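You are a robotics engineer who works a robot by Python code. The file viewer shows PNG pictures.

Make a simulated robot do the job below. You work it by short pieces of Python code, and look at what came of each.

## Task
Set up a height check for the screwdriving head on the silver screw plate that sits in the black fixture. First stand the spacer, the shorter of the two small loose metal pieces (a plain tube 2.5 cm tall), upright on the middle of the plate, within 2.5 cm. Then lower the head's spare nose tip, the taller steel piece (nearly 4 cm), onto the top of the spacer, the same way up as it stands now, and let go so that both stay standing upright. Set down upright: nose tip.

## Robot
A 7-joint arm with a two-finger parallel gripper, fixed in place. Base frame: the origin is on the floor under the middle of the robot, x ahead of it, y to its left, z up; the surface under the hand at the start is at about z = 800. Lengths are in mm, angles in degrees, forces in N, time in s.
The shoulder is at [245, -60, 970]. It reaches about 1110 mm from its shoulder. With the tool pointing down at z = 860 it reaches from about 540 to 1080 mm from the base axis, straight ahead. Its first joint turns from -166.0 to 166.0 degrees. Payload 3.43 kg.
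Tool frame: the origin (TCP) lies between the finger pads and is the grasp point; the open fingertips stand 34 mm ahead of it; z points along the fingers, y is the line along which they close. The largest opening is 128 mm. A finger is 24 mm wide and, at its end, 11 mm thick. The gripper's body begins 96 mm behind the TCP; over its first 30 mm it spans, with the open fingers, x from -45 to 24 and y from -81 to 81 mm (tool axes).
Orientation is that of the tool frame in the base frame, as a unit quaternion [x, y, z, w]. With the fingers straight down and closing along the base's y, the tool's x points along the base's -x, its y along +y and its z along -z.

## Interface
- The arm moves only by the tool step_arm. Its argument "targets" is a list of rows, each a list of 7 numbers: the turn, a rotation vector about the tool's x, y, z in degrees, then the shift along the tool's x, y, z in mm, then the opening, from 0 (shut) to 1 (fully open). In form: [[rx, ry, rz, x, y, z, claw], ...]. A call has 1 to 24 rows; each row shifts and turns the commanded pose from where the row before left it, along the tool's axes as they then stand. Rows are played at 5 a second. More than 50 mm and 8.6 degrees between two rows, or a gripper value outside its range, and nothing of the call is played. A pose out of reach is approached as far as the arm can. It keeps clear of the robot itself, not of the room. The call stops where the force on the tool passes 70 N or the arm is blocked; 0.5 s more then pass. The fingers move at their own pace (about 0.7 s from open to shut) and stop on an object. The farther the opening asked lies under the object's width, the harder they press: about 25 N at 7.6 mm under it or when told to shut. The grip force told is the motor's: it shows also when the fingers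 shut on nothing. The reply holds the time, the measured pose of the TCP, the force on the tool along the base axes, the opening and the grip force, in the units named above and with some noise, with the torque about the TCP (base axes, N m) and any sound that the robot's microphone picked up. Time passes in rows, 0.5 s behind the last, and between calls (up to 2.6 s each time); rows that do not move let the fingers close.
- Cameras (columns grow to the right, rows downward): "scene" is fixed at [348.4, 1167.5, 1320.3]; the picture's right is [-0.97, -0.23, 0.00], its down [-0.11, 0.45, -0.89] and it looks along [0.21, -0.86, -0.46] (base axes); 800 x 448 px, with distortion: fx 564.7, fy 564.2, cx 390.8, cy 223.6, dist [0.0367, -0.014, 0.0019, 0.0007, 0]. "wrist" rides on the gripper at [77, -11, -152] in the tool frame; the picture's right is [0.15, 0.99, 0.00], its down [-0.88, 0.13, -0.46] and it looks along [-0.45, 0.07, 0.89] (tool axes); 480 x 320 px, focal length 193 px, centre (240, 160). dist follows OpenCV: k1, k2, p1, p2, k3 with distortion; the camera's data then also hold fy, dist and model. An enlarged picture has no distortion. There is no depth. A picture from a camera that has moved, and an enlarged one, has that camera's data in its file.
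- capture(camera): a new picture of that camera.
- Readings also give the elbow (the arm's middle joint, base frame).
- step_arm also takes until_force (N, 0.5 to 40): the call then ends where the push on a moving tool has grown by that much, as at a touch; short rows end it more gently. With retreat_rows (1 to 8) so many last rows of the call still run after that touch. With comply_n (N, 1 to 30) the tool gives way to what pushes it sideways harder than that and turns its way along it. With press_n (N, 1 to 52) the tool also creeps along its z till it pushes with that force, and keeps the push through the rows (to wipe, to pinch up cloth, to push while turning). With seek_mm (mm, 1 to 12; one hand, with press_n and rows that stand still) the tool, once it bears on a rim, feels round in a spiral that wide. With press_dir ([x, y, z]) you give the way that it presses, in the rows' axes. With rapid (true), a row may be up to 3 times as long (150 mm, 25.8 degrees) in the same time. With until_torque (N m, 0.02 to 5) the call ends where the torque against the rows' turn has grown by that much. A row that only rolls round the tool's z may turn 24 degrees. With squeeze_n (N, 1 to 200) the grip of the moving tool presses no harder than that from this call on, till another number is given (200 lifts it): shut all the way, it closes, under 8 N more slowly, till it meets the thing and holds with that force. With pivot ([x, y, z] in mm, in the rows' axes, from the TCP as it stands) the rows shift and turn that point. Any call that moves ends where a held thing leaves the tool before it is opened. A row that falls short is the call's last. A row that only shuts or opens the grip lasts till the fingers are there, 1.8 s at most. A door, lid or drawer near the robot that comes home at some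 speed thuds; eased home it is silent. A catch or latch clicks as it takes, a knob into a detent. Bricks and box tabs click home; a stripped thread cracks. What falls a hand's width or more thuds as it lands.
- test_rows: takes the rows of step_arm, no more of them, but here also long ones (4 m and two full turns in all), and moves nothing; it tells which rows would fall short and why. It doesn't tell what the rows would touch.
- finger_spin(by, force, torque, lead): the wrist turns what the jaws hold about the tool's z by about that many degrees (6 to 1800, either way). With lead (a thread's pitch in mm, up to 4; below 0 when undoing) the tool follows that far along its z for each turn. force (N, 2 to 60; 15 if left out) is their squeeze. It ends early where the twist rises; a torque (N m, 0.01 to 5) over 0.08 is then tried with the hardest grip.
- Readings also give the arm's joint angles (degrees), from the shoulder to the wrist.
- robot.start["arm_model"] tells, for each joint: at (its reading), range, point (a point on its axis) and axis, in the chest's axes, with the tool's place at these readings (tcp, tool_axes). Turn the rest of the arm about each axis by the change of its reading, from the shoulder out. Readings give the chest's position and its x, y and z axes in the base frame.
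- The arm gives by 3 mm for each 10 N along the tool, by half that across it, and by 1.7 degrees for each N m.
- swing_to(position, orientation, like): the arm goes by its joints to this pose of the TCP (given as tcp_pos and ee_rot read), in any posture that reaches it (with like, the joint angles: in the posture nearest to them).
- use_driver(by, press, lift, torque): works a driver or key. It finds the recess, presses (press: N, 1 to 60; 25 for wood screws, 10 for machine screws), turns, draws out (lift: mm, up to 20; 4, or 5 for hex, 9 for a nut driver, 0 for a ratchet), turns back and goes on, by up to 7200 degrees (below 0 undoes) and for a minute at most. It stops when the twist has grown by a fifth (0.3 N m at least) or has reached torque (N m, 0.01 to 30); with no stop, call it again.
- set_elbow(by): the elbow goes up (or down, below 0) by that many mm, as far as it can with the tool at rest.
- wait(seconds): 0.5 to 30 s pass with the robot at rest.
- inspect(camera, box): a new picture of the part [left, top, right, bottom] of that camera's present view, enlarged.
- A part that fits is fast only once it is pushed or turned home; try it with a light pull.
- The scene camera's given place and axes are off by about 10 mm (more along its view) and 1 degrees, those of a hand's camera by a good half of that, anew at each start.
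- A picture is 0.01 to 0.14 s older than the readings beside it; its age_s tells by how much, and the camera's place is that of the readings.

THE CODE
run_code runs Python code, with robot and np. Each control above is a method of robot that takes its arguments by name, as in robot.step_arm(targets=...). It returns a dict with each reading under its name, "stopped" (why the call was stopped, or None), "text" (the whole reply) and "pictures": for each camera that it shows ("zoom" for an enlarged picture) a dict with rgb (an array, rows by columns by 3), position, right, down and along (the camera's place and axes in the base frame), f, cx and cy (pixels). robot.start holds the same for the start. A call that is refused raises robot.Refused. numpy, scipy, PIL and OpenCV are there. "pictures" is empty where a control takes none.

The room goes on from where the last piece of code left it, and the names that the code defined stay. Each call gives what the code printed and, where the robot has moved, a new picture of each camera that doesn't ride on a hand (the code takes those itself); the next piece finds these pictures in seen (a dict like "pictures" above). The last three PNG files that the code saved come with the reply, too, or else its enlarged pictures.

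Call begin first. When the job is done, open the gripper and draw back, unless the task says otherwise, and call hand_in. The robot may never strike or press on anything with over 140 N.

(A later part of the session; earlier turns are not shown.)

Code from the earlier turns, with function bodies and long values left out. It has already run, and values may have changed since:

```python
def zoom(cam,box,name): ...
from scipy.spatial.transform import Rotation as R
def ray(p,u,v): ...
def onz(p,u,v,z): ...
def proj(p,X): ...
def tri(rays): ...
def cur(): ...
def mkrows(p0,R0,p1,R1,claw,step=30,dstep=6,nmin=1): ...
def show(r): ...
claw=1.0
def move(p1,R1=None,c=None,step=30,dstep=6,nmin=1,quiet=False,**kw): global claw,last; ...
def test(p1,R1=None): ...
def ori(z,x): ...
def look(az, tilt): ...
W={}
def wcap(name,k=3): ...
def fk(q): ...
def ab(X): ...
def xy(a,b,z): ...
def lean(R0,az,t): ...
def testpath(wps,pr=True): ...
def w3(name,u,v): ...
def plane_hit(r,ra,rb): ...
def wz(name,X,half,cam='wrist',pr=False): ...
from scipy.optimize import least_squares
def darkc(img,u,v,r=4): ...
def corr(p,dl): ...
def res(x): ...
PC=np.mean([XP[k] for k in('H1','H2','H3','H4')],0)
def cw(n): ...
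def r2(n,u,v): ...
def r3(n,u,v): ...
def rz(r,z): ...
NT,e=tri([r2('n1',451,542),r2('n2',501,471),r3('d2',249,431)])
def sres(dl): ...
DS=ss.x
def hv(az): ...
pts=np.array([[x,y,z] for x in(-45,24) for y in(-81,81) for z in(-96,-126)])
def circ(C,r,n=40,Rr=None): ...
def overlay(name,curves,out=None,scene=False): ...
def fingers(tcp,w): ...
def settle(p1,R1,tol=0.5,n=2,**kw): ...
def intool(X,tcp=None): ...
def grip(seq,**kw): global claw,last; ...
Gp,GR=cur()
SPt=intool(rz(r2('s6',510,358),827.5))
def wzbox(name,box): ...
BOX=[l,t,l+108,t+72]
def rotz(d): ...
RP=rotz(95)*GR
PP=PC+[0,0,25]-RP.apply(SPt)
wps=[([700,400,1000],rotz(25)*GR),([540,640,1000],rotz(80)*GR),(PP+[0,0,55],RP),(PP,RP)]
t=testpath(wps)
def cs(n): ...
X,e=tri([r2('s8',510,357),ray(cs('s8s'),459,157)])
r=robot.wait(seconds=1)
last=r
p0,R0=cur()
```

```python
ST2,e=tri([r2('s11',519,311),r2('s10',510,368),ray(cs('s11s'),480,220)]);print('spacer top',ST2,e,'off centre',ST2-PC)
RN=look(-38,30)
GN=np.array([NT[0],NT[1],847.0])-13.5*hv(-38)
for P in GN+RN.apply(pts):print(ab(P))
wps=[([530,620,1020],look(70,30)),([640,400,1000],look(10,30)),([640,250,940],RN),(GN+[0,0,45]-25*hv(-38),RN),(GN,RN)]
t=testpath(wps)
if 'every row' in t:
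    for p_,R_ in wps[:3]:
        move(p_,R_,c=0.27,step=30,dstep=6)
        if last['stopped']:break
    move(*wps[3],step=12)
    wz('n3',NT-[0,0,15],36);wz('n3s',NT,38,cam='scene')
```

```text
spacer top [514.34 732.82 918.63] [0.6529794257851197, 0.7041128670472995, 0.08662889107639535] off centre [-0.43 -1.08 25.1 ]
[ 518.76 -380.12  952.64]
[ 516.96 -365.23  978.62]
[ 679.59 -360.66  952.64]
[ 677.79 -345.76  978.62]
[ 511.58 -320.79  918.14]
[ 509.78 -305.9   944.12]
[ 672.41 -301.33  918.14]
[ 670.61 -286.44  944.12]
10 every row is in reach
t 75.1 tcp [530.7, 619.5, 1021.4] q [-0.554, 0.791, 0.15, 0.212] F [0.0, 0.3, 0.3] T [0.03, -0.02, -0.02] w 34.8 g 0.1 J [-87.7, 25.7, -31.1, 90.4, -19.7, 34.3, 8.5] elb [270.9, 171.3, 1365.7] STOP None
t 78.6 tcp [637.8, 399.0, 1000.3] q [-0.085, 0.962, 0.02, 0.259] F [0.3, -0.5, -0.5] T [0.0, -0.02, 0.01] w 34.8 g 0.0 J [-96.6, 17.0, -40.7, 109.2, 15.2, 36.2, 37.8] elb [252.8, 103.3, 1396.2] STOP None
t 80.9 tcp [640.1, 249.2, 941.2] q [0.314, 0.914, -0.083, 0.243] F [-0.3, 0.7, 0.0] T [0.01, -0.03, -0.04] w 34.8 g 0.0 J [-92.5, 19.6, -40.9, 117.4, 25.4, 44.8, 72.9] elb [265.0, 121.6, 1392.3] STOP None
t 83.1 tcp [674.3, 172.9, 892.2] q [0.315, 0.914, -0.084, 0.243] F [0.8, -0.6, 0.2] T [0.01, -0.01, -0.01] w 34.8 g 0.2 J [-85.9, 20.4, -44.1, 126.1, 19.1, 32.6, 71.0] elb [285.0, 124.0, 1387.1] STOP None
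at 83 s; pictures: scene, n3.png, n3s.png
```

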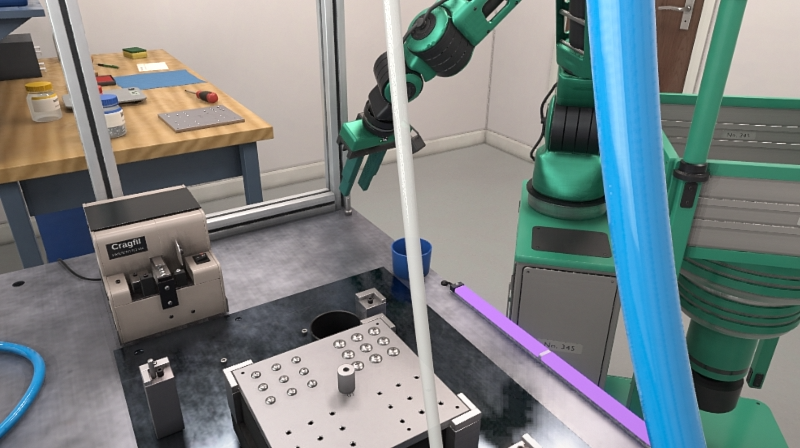

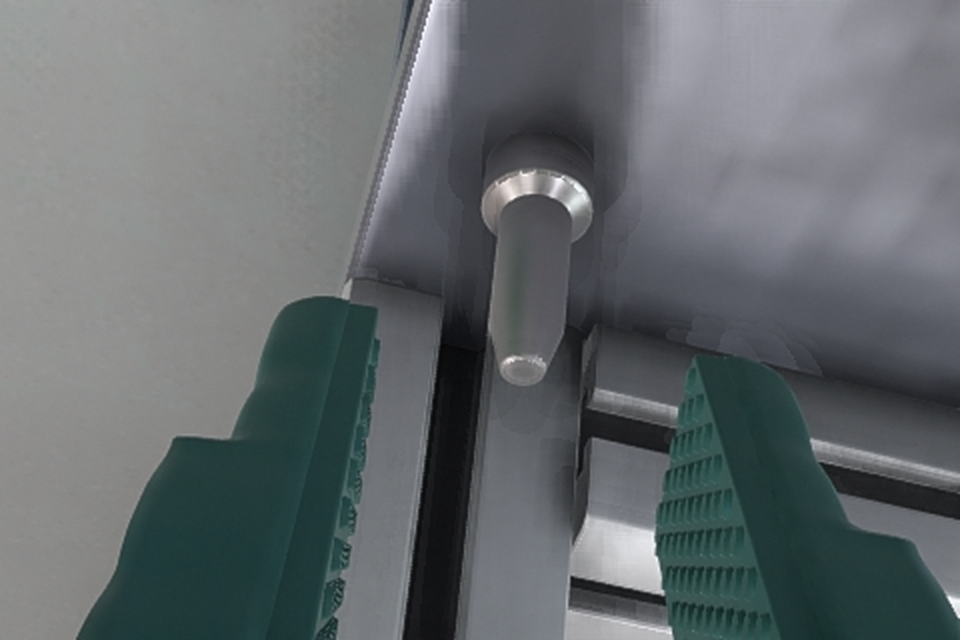

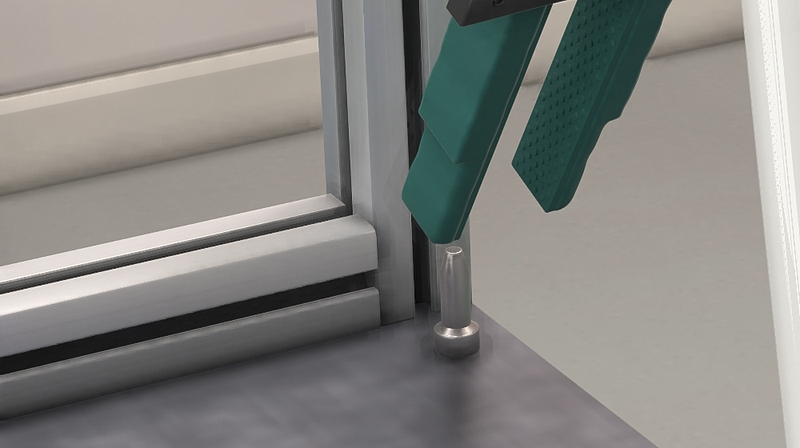

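```python
NT2,e=tri([r2('n1',451,542),r2('n2',501,471),r2('n3',522,369),ray(cs('n3s'),453,249)]);print(NT2,e)
NT3=rz(r2('n3',522,369),NT2[2]);print(NT3,intool(NT3))
GN=np.array([*((NT2+NT3)/2)[:2],847.0])-13.5*hv(-38)-0.5*RN.apply([0,1,0])
move(GN+[0,0,15]-12*hv(-38),RN,step=6,until_force=5)
move(GN,RN,step=3,until_force=4)
print(GN)
wzbox('n4',BOX);wz('n4s',NT,38,cam='scene')
def nosecurves(T,Rr=None):
    Rr=Rr or R.identity()
    return [(circ(T+Rr.apply([0,0,-dz]),r,Rr=Rr),'red') for dz,r in((0,3),(8,5.5),(30,8),(38,8))]
overlay('n4',nosecurves(NT3),out='n4')
```

```text
[702.28 150.65 838.82] [0.5379150947541199, 1.1023937951524514, 0.9135944689467488, 0.7332421066688297]
[701.68 151.72 838.82] [-3.53  0.22 63.52]
t 84.7 tcp [678.4, 165.3, 859.5] q [0.316, 0.912, -0.085, 0.246] F [0.2, 0.5, -0.9] T [-0.03, -0.01, -0.02] w 34.8 g 0.0 J [-82.8, 23.9, -42.8, 127.5, 16.3, 28.1, 73.1] elb [301.1, 149.0, 1374.0] STOP None
t 87.1 tcp [692.3, 159.3, 849.1] q [0.316, 0.912, -0.085, 0.246] F [-0.3, -0.5, 0.6] T [0.03, -0.05, -0.01] w 34.8 g 0.0 J [-80.2, 25.9, -42.6, 127.2, 14.5, 26.0, 72.7] elb [311.9, 158.7, 1367.4] STOP None
[691.03 159.1  847.  ]
at 87 s; pictures: scene, n4s.png, n4.png
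```

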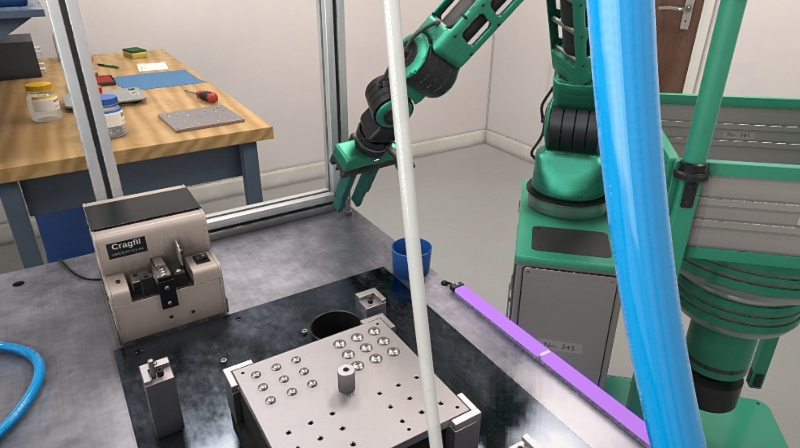

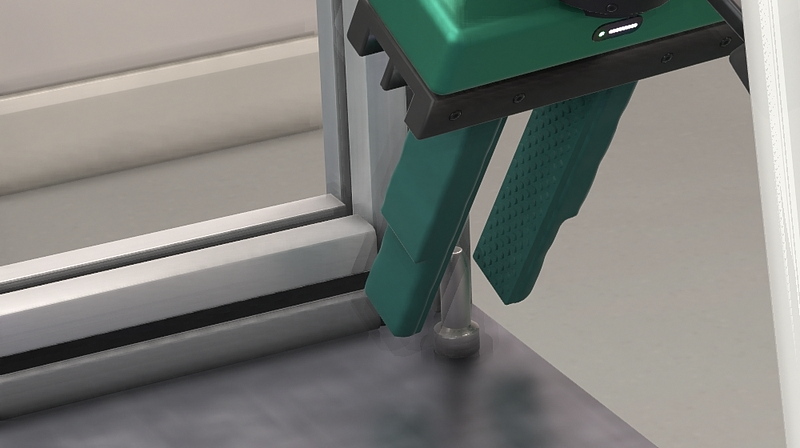

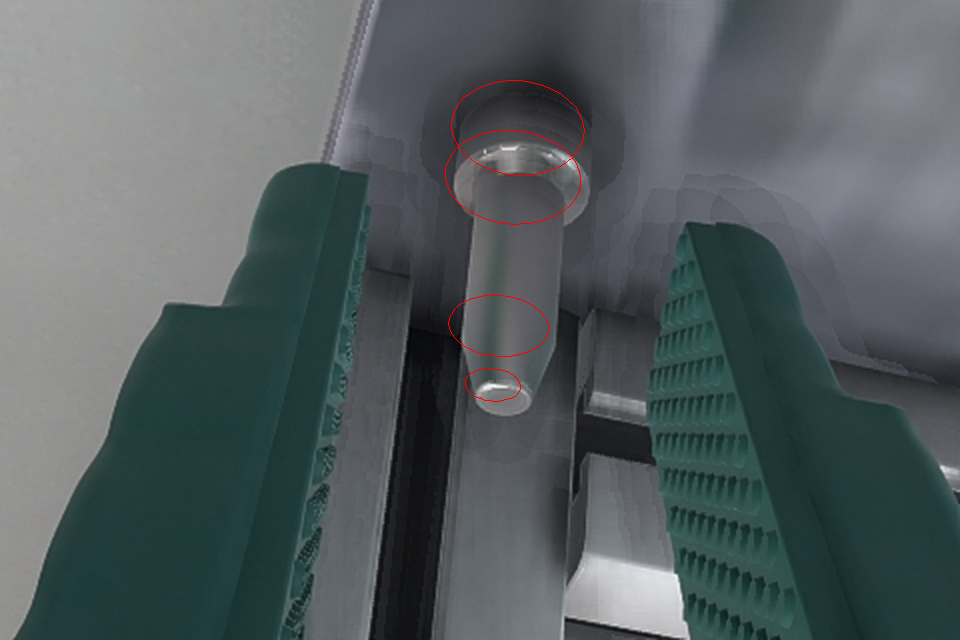

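```python
last=robot.wait(seconds=0.5);show(last)
T=rz(r2('n4',503,399),838.8);print(T,intool(T),[intool(T-[0,0,d]) for d in (8,27,30,38)])
grip([0.21,0.16,0.12,0.0,0.0,0.0,0.0],squeeze_n=15)
wzbox('n5',BOX);wz('n5s',NT,38,cam='scene');print(last['text'])
```

```text
t 87.6 tcp [692.3, 159.4, 849.1] q [0.316, 0.912, -0.085, 0.246] F [-0.3, 0.5, -0.8] T [0.02, 0.0, 0.0] w 34.8 g 0.1 J [-80.2, 25.9, -42.6, 127.2, 14.5, 26.0, 72.7] elb [311.9, 158.7, 1367.4] STOP None
[704.4  151.41 838.8 ] [-7.31  1.21 16.17] [array([-3.29,  1.2 , 23.09]), array([ 6.26,  1.19, 39.51]), array([ 7.77,  1.19, 42.1 ]), array([11.79,  1.19, 49.02])]
t 89.8 tcp [692.6, 158.9, 849.8] q [0.315, 0.913, -0.085, 0.243] F [-0.2, -0.2, 0.0] T [0.01, 0.01, -0.01] w 9.1 g 16.6 J [-80.0, 25.8, -42.5, 127.0, 14.3, 26.5, 72.4] elb [311.4, 159.6, 1365.0] STOP None
time: 89.8
tcp_pos: [692.6, 158.9, 849.8]
ee_rot: [0.315, 0.913, -0.085, 0.243]
contact_force: [-0.2, -0.2, 0.0]
mean force: [0.0, -0.09, 0.96]
ft_torque: [0.01, 0.01, -0.01]
width: 9.1
gripper_force: 16.6
joint angles: [-80.0, 25.8, -42.5, 127.0, 14.3, 26.5, 72.4]
elbow: [311.4, 159.6, 1365.0]
joints allow a turn about the tool's z of: [100.0, -250.0]
chest position: [259.8, -0.5, 966.6]
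chest axes: [[0.9999, 0.0, -0.0137], [0.0, 1.0, 0.0], [0.0137, 0.0, 0.9999]]
at 90 s; pictures: scene, n5.png, n5s.png
```

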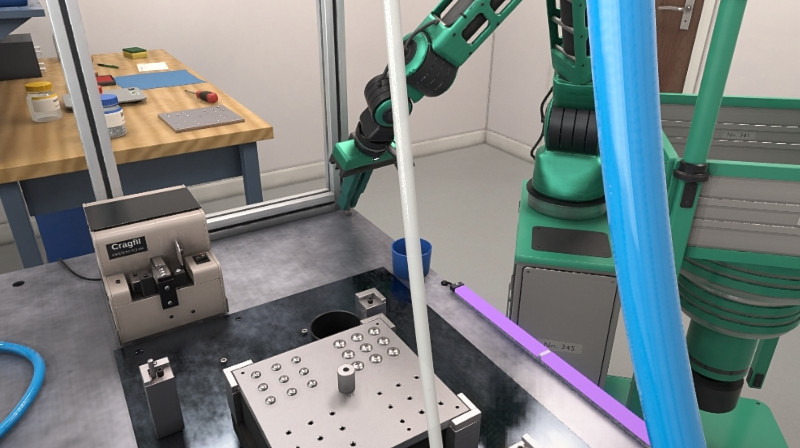

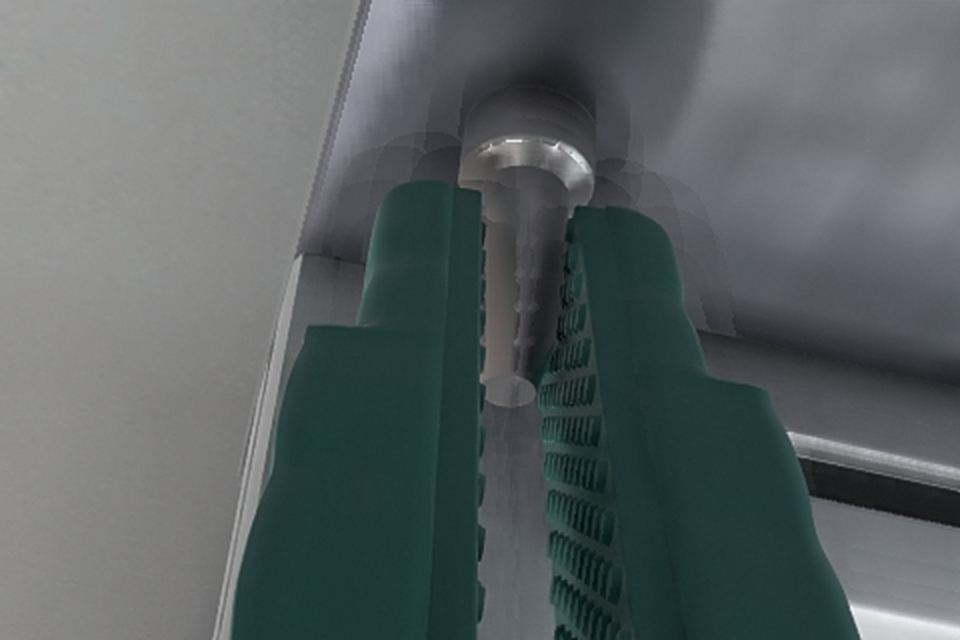

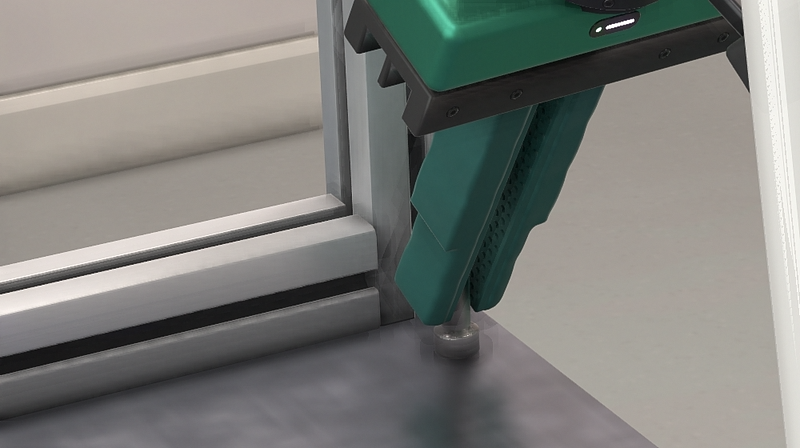

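```python
Np,NR=cur()
NTt=intool(rz(r2('n5',509,391),838.8));print('nose top in tool',NTt)
move(Np+[0,0,20]-2*hv(-38),NR,step=5)
move(Np+[0,0,85]-60*hv(-38),NR,step=12)
wzbox('n6',BOX);wz('n6s',cur()[0]-[0,0,25],38,cam='scene');
```

```text
nose top in tool [-6.08  0.99 16.17]
t 91.1 tcp [690.5, 161.1, 868.8] q [0.315, 0.914, -0.085, 0.242] F [-0.6, -0.7, -0.8] T [0.03, 0.01, 0.0] w 9.1 g 15.8 J [-81.2, 23.3, -43.0, 126.2, 16.2, 29.1, 70.9] elb [304.2, 141.2, 1376.2] STOP None
t 93.1 tcp [645.3, 195.7, 935.5] q [0.315, 0.912, -0.086, 0.248] F [0.2, 0.2, -0.4] T [-0.01, 0.01, -0.02] w 9.1 g 16.1 J [-92.0, 15.8, -42.8, 123.9, 26.9, 39.9, 70.4] elb [268.1, 93.9, 1399.0] STOP None
at 93 s; pictures: scene, n6.png, n6s.png
```

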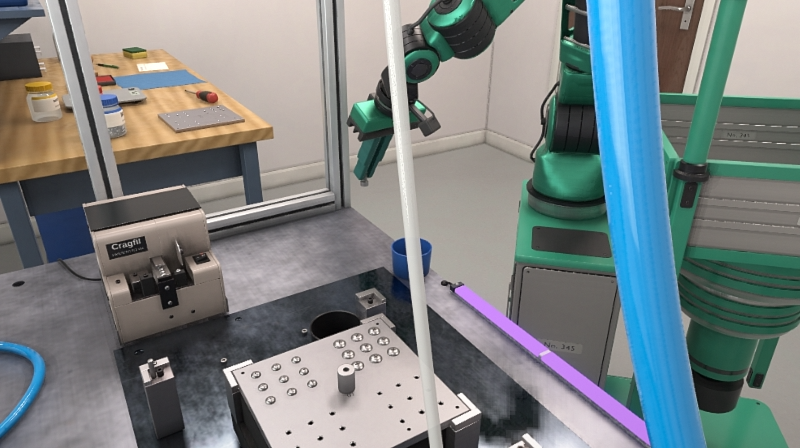

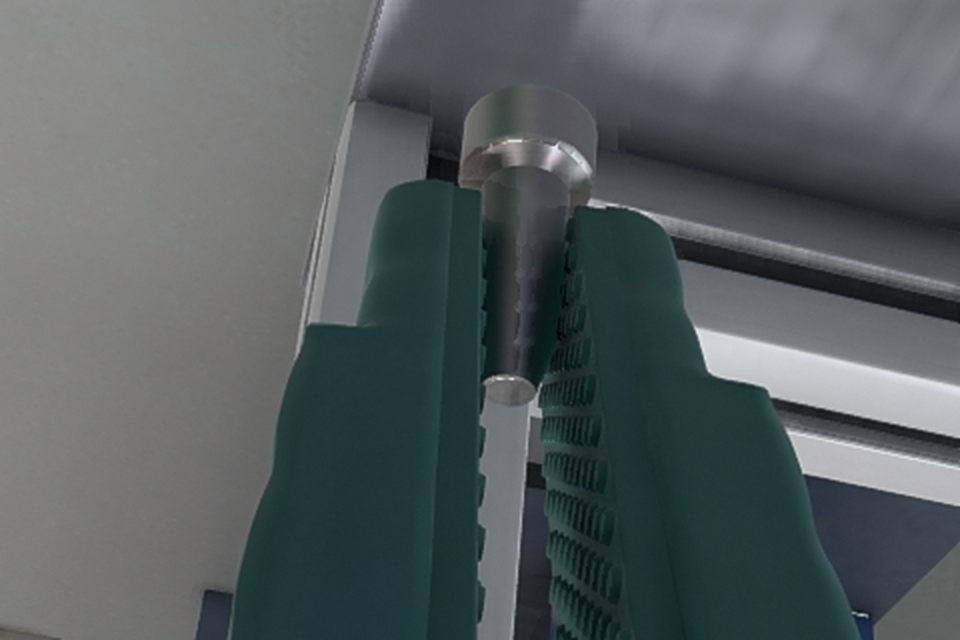

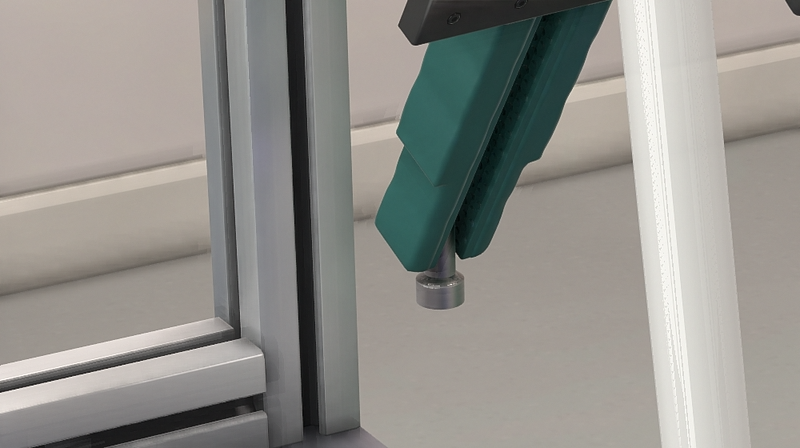

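```python
NBt=NTt+NR.inv().apply([0,0,-38]);print(NBt)
RQ=rotz(133)*NR
PQ=ST2-RQ.apply(NBt);print(PQ)
wps=[([650,380,1020],rotz(45)*NR),([540,640,1030],rotz(110)*NR),(PQ+[0,0,50],RQ),(PQ,RQ)]
t=testpath(wps)
if 'every row' in t:
    for p_,R_ in wps[:3]:
        move(p_,R_,step=25,dstep=5)
        if last['stopped']:break
    move(PQ+[0,0,15],RQ,step=7)
    last=robot.wait(seconds=0.7);show(last)
    wzbox('n7',[BOX[0],BOX[1]-14,BOX[2],BOX[3]-14]);wz('n7s',ST2+[0,0,10],38,cam='scene')
```

```text
[12.83  1.07 49.13]
[516.45 719.63 967.63]
10 every row is in reach
t 95.6 tcp [648.4, 380.1, 1019.5] q [-0.062, 0.964, 0.015, 0.257] F [0.6, -0.1, 0.4] T [0.0, 0.01, 0.0] w 9.1 g 15.6 J [-96.0, 15.3, -41.3, 108.2, 17.0, 38.9, 37.1] elb [254.7, 93.2, 1398.7] STOP None
t 98.6 tcp [541.1, 639.7, 1029.9] q [-0.567, 0.782, 0.152, 0.21] F [-0.3, -0.6, -0.7] T [0.01, 0.01, 0.0] w 9.1 g 15.7 J [-84.0, 28.3, -28.3, 84.3, -21.8, 37.2, 8.4] elb [292.5, 185.8, 1350.8] STOP None
t 100.7 tcp [515.8, 721.0, 1017.5] q [0.709, -0.656, -0.19, -0.175] F [0.3, -1.1, -0.6] T [-0.03, -0.04, -0.01] w 9.1 g 16.2 J [-74.4, 39.8, -20.5, 64.3, -39.9, 42.6, 3.1] elb [345.6, 246.8, 1294.8] STOP None
t 102.2 tcp [519.1, 720.1, 983.6] q [0.713, -0.654, -0.187, -0.171] F [-0.7, -0.7, 0.4] T [-0.03, 0.0, 0.0] w 9.1 g 16.1 J [-75.1, 41.0, -21.5, 67.3, -38.8, 39.4, 0.6] elb [347.5, 250.2, 1289.9] STOP None
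t 102.9 tcp [518.2, 719.6, 983.3] q [0.713, -0.654, -0.187, -0.171] F [-0.6, -0.5, -0.2] T [-0.02, 0.03, 0.03] w 9.1 g 15.9 J [-75.1, 41.0, -21.5, 67.3, -38.7, 39.4, 0.6] elb [347.5, 250.2, 1289.9] STOP None
at 103 s; pictures: scene, n7.png, n7s.png
```

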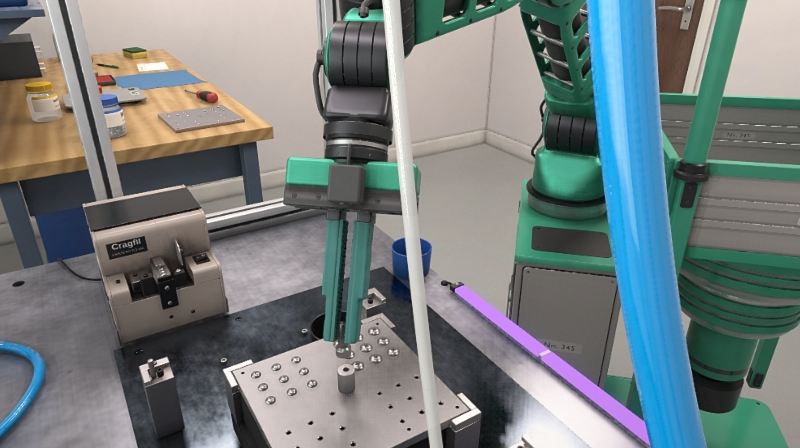

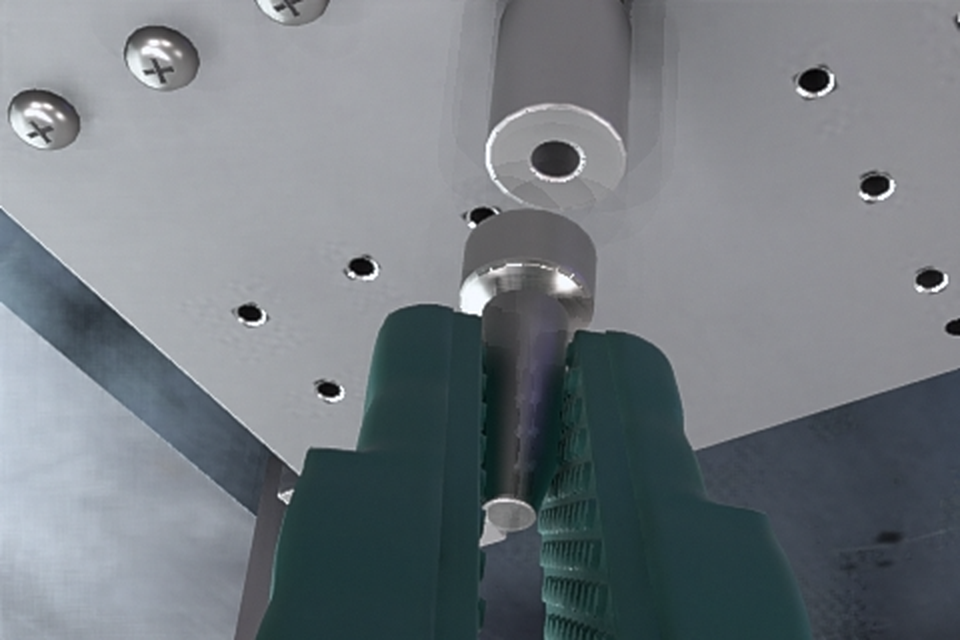

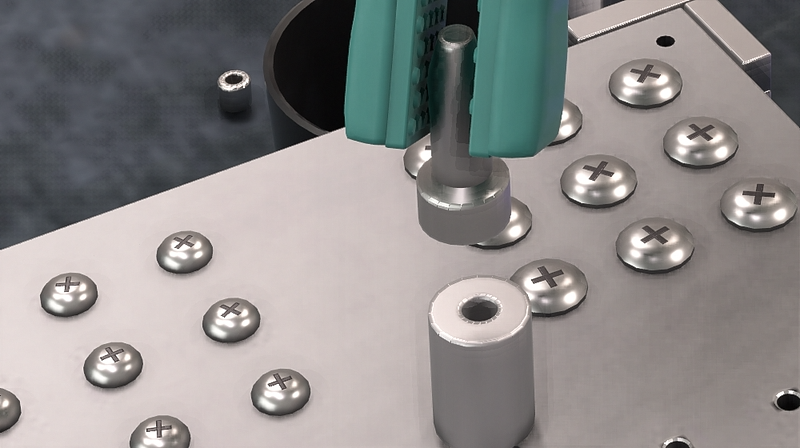

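```python
S_,e=tri([r2('n7',556,159),ray(cs('n7s'),479,308)]);print('spacer top',S_,e)
T_,e=tri([r2('n7',510,514),ray(cs('n7s'),456,35)]);print('nose top',T_,e)
def ext(q,C,r,k):
    uv=np.array([(proj(q,X)+.5)*k-.5 for X in circ(C,r,200)]);return uv[:,0].min(),uv[:,0].max(),uv[:,1].min(),uv[:,1].max()
def fitbottom(wn,wl,wr,wt,sn,sl,sr,sb,x0):
    def f(x):
        a=ext(cw(wn),x[:3],x[3],2);b=ext(cs(sn),x[:3],x[3],1)
        return [(a[0]-wl)/8,(a[1]-wr)/8,(a[2]-wt)/8,(b[0]-sl)/5.6,(b[1]-sr)/5.6,(b[3]-sb)/5.6]
    s_=least_squares(f,[*x0,8]);return s_.x,s_.fun
x,f_=fitbottom('n7',464,597,209,'n7s',419,511,245,T_-[0,0,38]);print('nose bottom',x,f_)
NB_=x[:3];print('offset',NB_-S_,'axis',T_-NB_)
overlay('n7',nosecurves(T_)+[(circ(S_,9),'cyan'),(circ(NB_,8),'yellow')])
overlay('n7s',nosecurves(T_)+[(circ(S_,9),'cyan'),(circ(NB_,8),'yellow')],scene=True)
```

```text
spacer top [513.75 733.66 919.53] [0.4593119744805707, 0.45931197448059913]
nose top [515.82 732.94 976.21] [0.6056847966913895, 0.6056847966913694]
nose bottom [515.99 732.61 938.54   7.86] [-0.34 -0.48  0.03  0.34  0.47  0.05]
offset [ 2.24 -1.05 19.01] axis [-0.17  0.33 37.66]
at 103 s; pictures: n7_o.png, n7s_o.png
```

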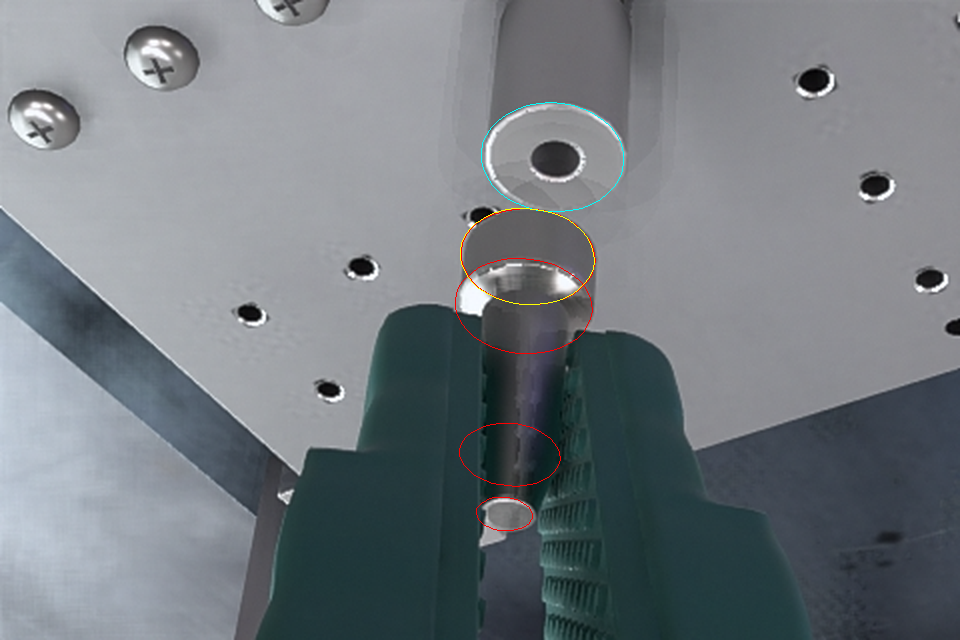

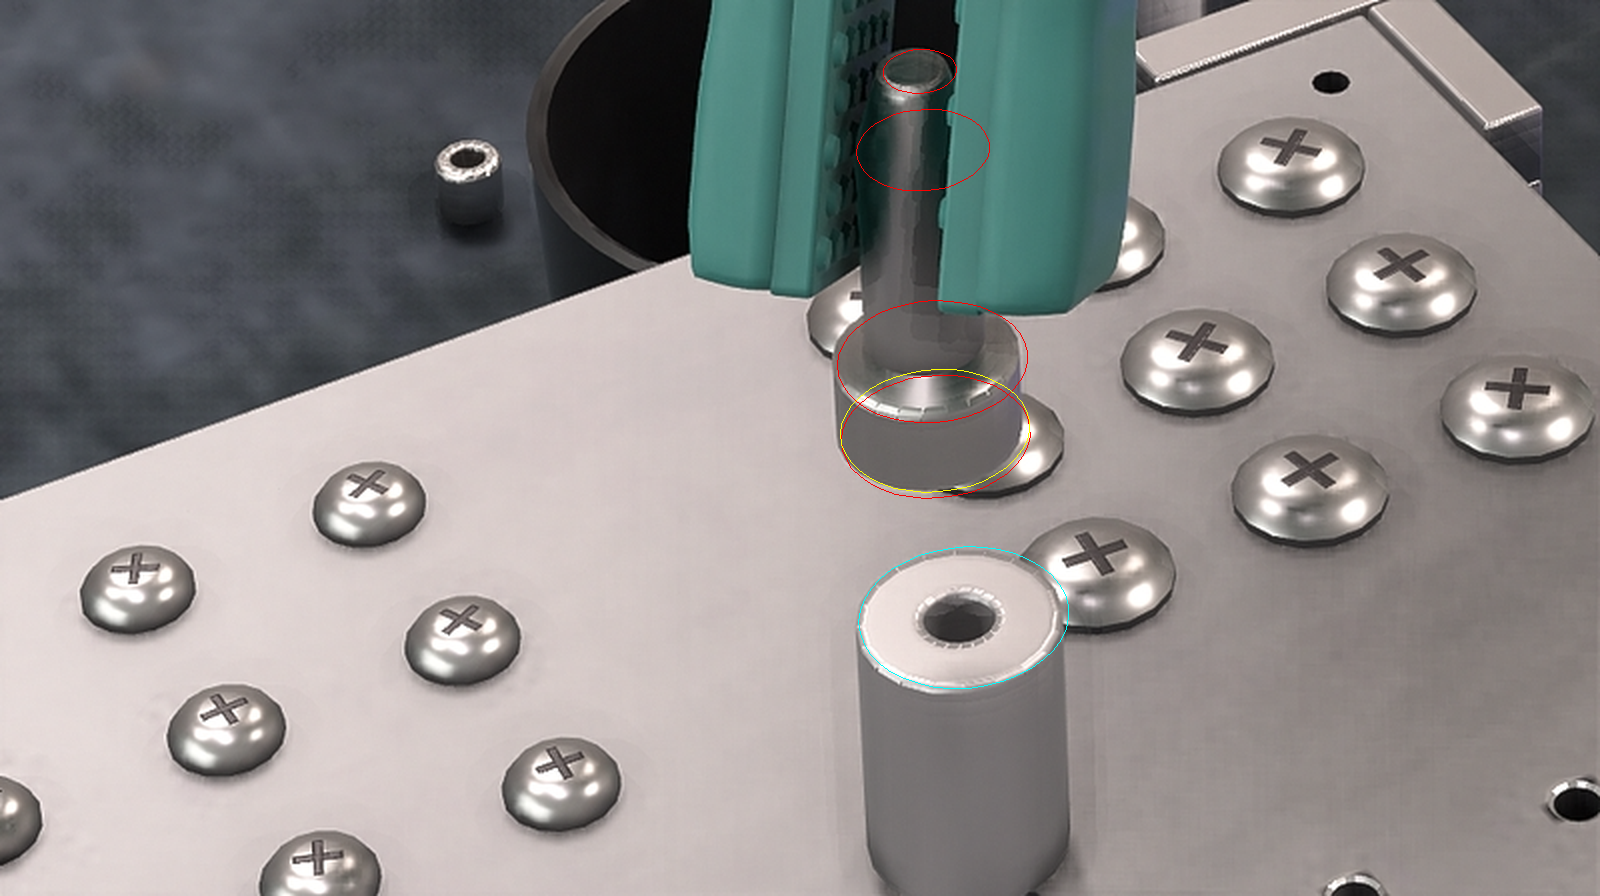

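```python
def rel(d,n,**kw):
    global last
    v=cur()[1].inv().apply(np.array(d,float))/n
    last=robot.step_arm(targets=[[0,0,0,*map(float,v),claw] for i in range(n)],**kw);show(last)
    if last['stopped']:print(last['text'])
BOX2=[BOX[0],BOX[1]-14,BOX[2],BOX[3]-14]
rel([-2.2,1.0,-13],5)
last=robot.wait(seconds=1.0);show(last);print([l for l in last['text'].split('\n') if 'mean' in l])
wzbox('n8',BOX2);wz('n8s',ST2+[0,0,10],38,cam='scene');
```

```text
t 104.2 tcp [513.9, 721.2, 969.5] q [0.713, -0.654, -0.187, -0.171] F [-0.2, -0.2, 0.3] T [-0.01, 0.03, 0.02] w 9.1 g 16.3 J [-75.7, 41.5, -21.9, 68.6, -38.0, 37.8, -0.3] elb [340.1, 256.5, 1285.6] STOP None
t 105.2 tcp [514.1, 721.1, 969.6] q [0.713, -0.654, -0.187, -0.171] F [0.9, 0.3, 0.0] T [0.0, -0.03, 0.0] w 9.1 g 16.0 J [-75.7, 41.5, -21.9, 68.6, -38.0, 37.9, -0.3] elb [340.1, 256.5, 1285.6] STOP None
['mean force: [0.2, 0.04, -0.18]']
at 105 s; pictures: scene, n8.png, n8s.png
```

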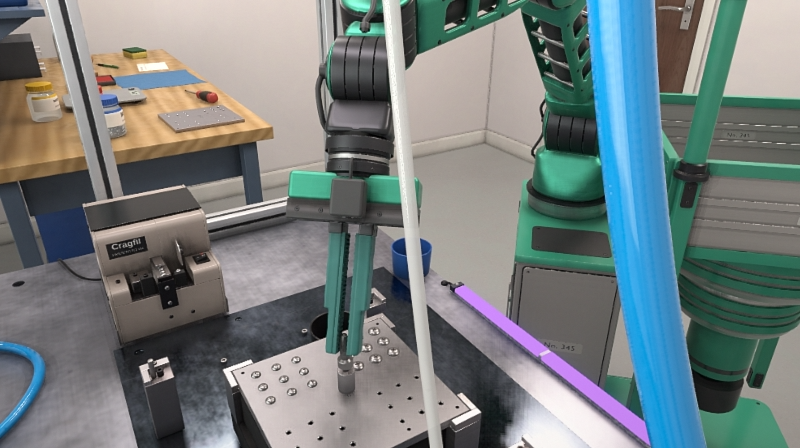

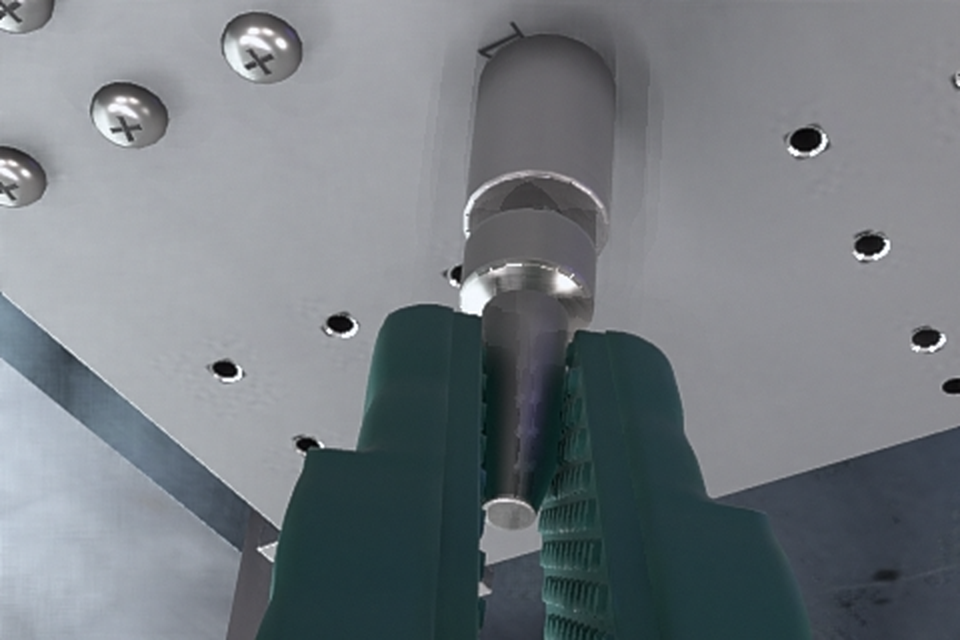

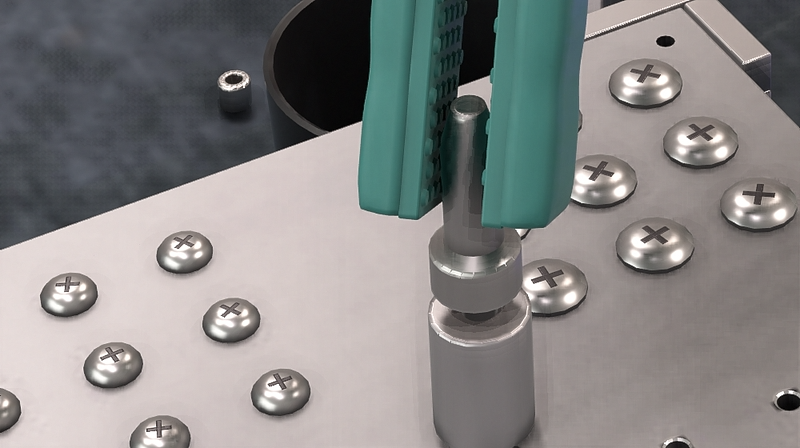

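```python
xs,f_=fitbottom('n8',463,610,170,'n8s',428,533,345,ST2);print('spacer top',xs,f_)
xn,f_=fitbottom('n8',464,597,209,'n8s',431,522,313,ST2+[0,0,6]);print('nose bottom',xn,f_)
T_,e=tri([r2('n8',510,514),ray(cs('n8s'),468,106)]);print('nose top',T_,e)
print('offset',xn[:3]-xs[:3],'axis',T_-xn[:3])
```

```text
spacer top [514.24 733.35 918.93   8.95] [ 0.08  0.23 -0.01 -0.08 -0.23 -0.01]
nose bottom [514.75 733.11 924.64   7.84] [ 0.13  0.01 -0.01 -0.13 -0.01 -0.01]
nose top [514.63 733.38 962.29] [0.1156309057614872, 0.11563090576150646]
offset [ 0.51 -0.24  5.71] axis [-0.12  0.27 37.65]
at 105 s; pictures: none, as the robot has not moved
```

```python
rel([-0.4,0.2,-3.0],3)
rel([0,0,-3.5],9,until_force=1.8)
last=robot.wait(seconds=1.0);show(last);print([l for l in last['text'].split('\n') if 'mean' in l])
wzbox('n9',BOX2);wz('n9s',ST2+[0,0,10],38,cam='scene');
```

```text
t 106.0 tcp [515.5, 720.4, 966.1] q [0.713, -0.654, -0.187, -0.171] F [0.2, 0.3, -0.8] T [0.0, 0.02, 0.0] w 9.1 g 16.0 J [-75.8, 41.5, -22.0, 68.9, -37.8, 37.5, -0.5] elb [339.7, 257.3, 1284.8] STOP None
t 108.0 tcp [516.3, 721.5, 963.9] q [0.713, -0.654, -0.187, -0.171] F [-0.5, -0.9, 0.7] T [-0.03, 0.0, -0.01] w 9.1 g 16.6 J [-75.9, 41.6, -22.1, 69.2, -37.7, 37.2, -0.7] elb [340.1, 257.6, 1285.7] STOP None
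t 109.0 tcp [516.2, 721.5, 964.0] q [0.713, -0.654, -0.187, -0.171] F [0.5, -0.8, -0.2] T [0.0, -0.01, -0.02] w 9.1 g 15.9 J [-75.9, 41.6, -22.1, 69.2, -37.7, 37.2, -0.7] elb [340.9, 256.2, 1284.3] STOP None
['mean force: [0.16, -0.17, -0.28]']
at 109 s; pictures: scene, n9.png, n9s.png
```

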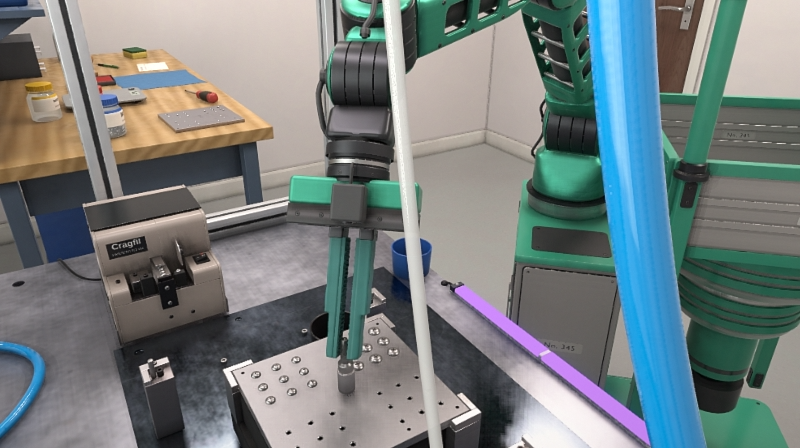

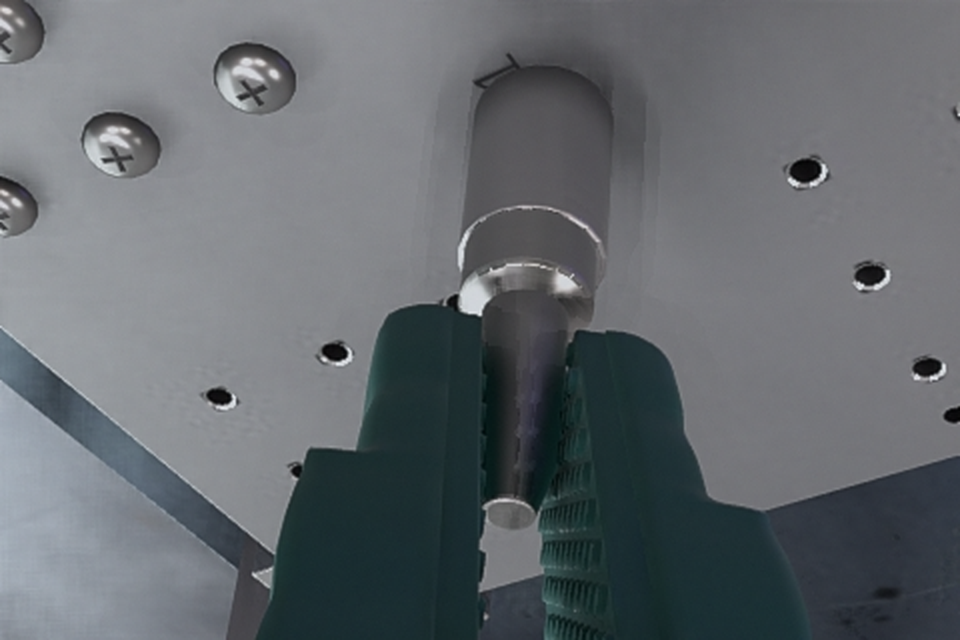

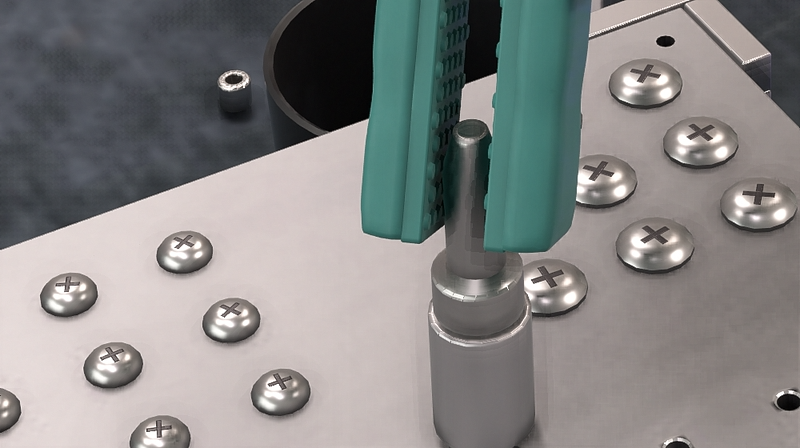

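```python
rel([0,0,-1.0],4,until_force=1.8)
last=robot.wait(seconds=1.0);show(last);print([l for l in last['text'].split('\n') if 'mean' in l])
wzbox('n10',BOX2);wz('n10s',ST2+[0,0,10],38,cam='scene');
```

```text
t 110.3 tcp [516.0, 721.6, 964.1] q [0.713, -0.654, -0.187, -0.171] F [-0.7, 0.1, -0.8] T [0.01, 0.0, 0.01] w 9.1 g 16.2 J [-75.8, 41.6, -22.0, 69.2, -37.7, 37.2, -0.7] elb [340.9, 256.2, 1284.3] STOP stopped in row 4: the force on the tool changed by as much as was asked; the commanded pose now lies on the row's line, as far along as the tool got
time: 110.3
tcp_pos: [516.0, 721.6, 964.1]
ee_rot: [0.713, -0.654, -0.187, -0.171]
contact_force: [-0.7, 0.1, -0.8]
ft_torque: [0.01, 0.0, 0.01]
width: 9.1
gripper_force: 16.2
joint angles: [-75.8, 41.6, -22.0, 69.2, -37.7, 37.2, -0.7]
elbow: [340.9, 256.2, 1284.3]
joints allow a turn about the tool's z of: [250.0, -200.0]
chest position: [259.9, -0.4, 966.6]
chest axes: [[0.9999, 0.0, -0.0137], [0.0, 1.0, -0.0001], [0.0137, 0.0001, 0.9999]]
stopped in row 4: the force on the tool changed by as much as was asked; the commanded pose now lies on the row's line, as far along as the tool got
t 111.3 tcp [516.0, 721.6, 964.3] q [0.713, -0.654, -0.187, -0.171] F [-0.1, 0.4, 0.6] T [-0.01, -0.01, -0.01] w 9.1 g 16.4 J [-75.9, 41.6, -22.0, 69.2, -37.7, 37.2, -0.7] elb [340.9, 256.2, 1284.3] STOP None
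['mean force: [-0.17, 0.09, 0.02]']
at 111 s; pictures: scene, n10.png, n10s.png
```

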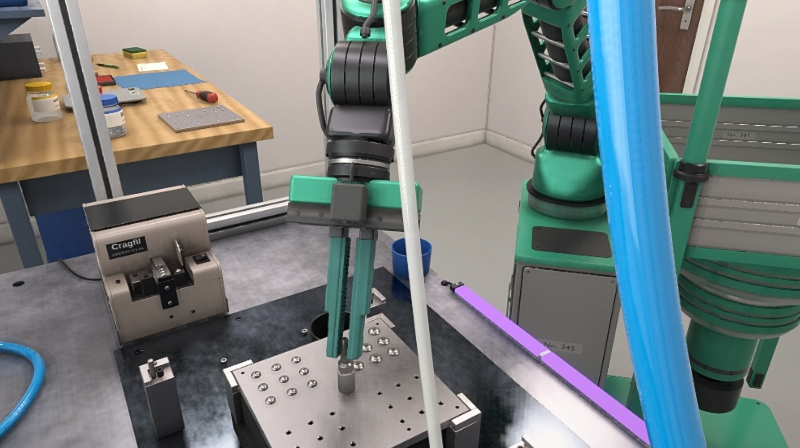

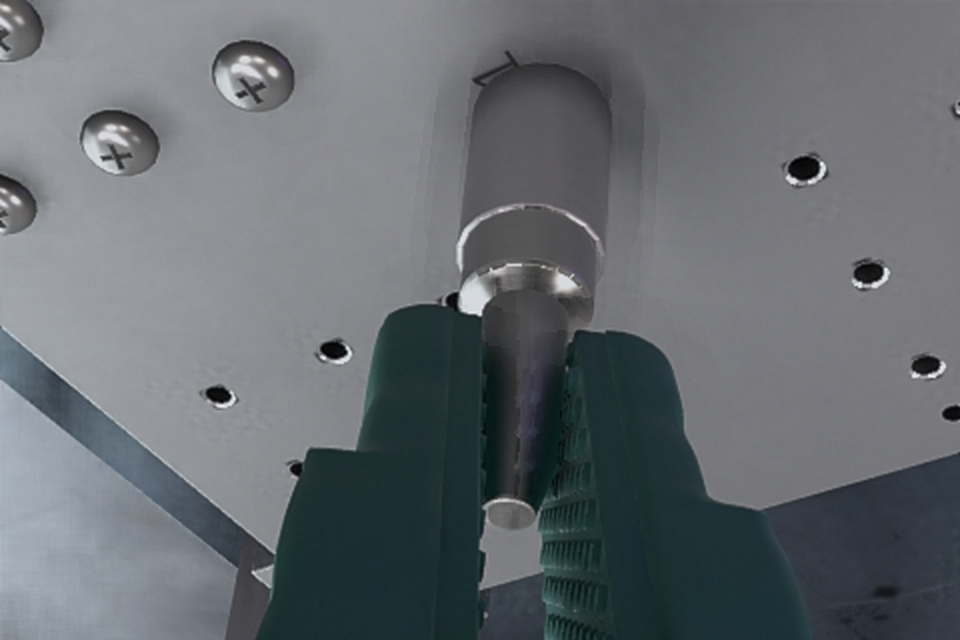

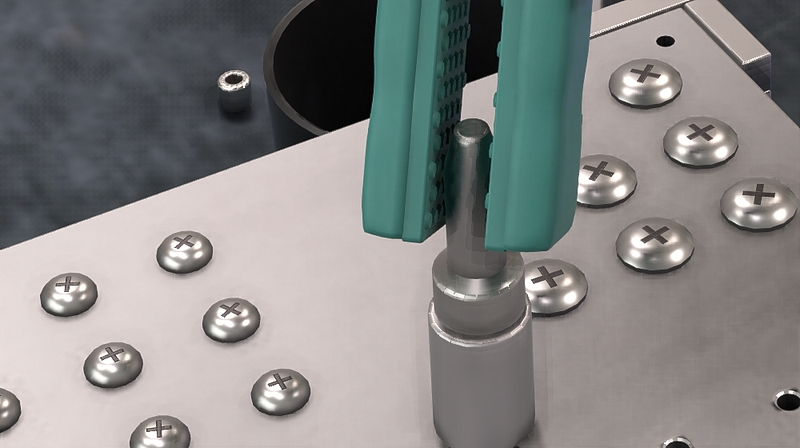

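```python
rel([0,0,-0.7],3)
last=robot.wait(seconds=1.0);show(last);print([l for l in last['text'].split('\n') if 'mean' in l])
wzbox('n11',BOX2);wz('n11s',ST2+[0,0,10],38,cam='scene');
```

```text
t 112.4 tcp [515.2, 721.0, 964.0] q [0.713, -0.654, -0.187, -0.171] F [-0.8, 0.5, 0.1] T [0.0, -0.02, 0.01] w 9.1 g 16.2 J [-76.0, 41.5, -22.1, 69.4, -37.6, 37.1, -0.7] elb [337.8, 259.3, 1284.8] STOP None
t 113.4 tcp [515.5, 721.4, 964.0] q [0.713, -0.653, -0.189, -0.17] F [-0.3, 0.0, 2.1] T [0.05, 0.02, -0.01] w 9.1 g 16.3 J [-75.9, 41.6, -22.0, 69.3, -37.6, 37.1, -0.7] elb [340.4, 257.8, 1284.6] STOP None
['mean force: [-0.58, 0.29, 1.39]']
at 113 s; pictures: scene, n11.png, n11s.png
```

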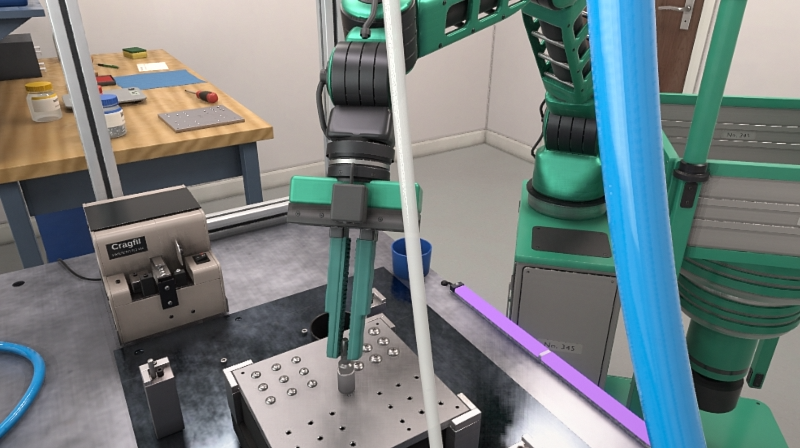

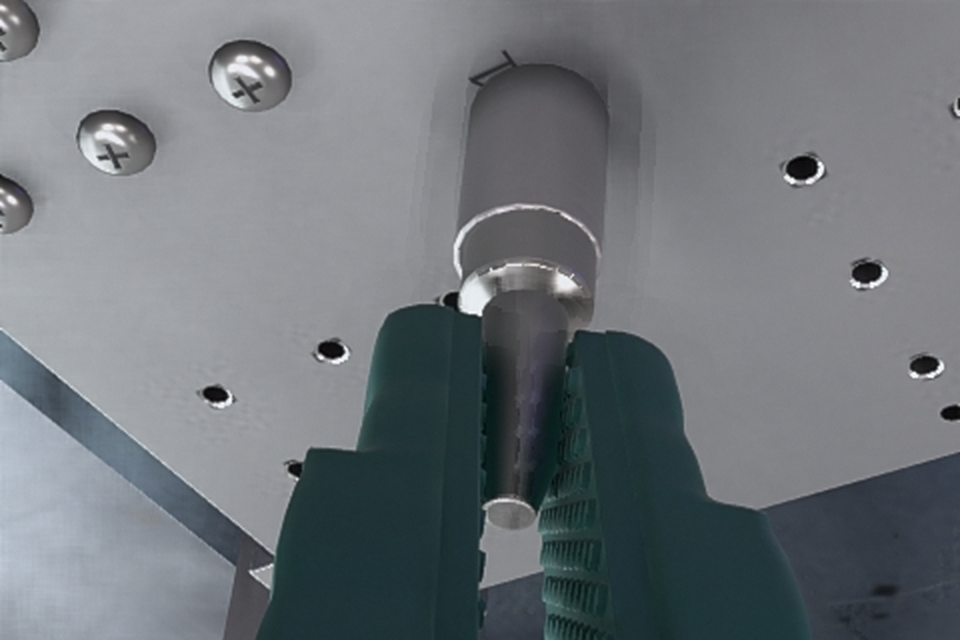

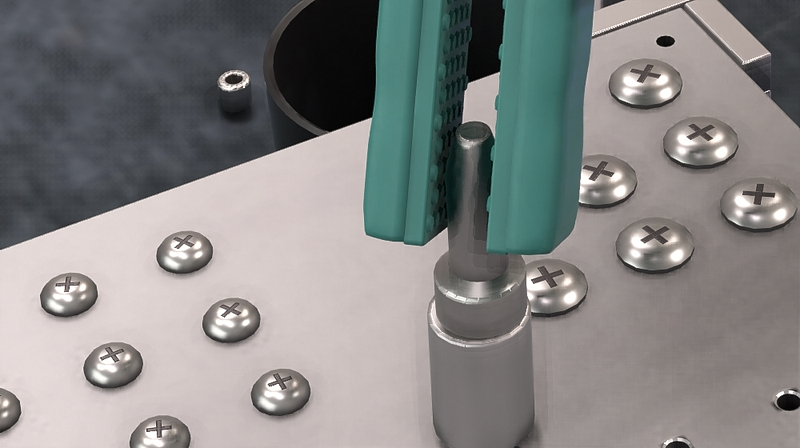

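```python
grip([0.10,0.13,0.17,0.22,0.28,0.28])
last=robot.wait(seconds=1.0);show(last)
wzbox('n12',BOX2);wz('n12s',ST2+[0,0,10],38,cam='scene');
```

```text
t 115.6 tcp [515.3, 721.2, 963.7] q [0.713, -0.652, -0.187, -0.175] F [0.7, 0.9, -0.4] T [0.0, -0.01, 0.06] w 35.9 g 0.1 J [-76.2, 41.4, -22.3, 69.9, -37.2, 36.5, -1.2] elb [339.0, 259.1, 1287.4] STOP None
t 116.6 tcp [515.4, 721.2, 963.6] q [0.713, -0.653, -0.187, -0.175] F [1.0, -0.1, -0.1] T [-0.01, -0.03, -0.01] w 35.9 g 0.0 J [-76.2, 41.4, -22.3, 69.9, -37.2, 36.5, -1.2] elb [339.0, 259.1, 1287.4] STOP None
at 117 s; pictures: scene, n12.png, n12s.png
```

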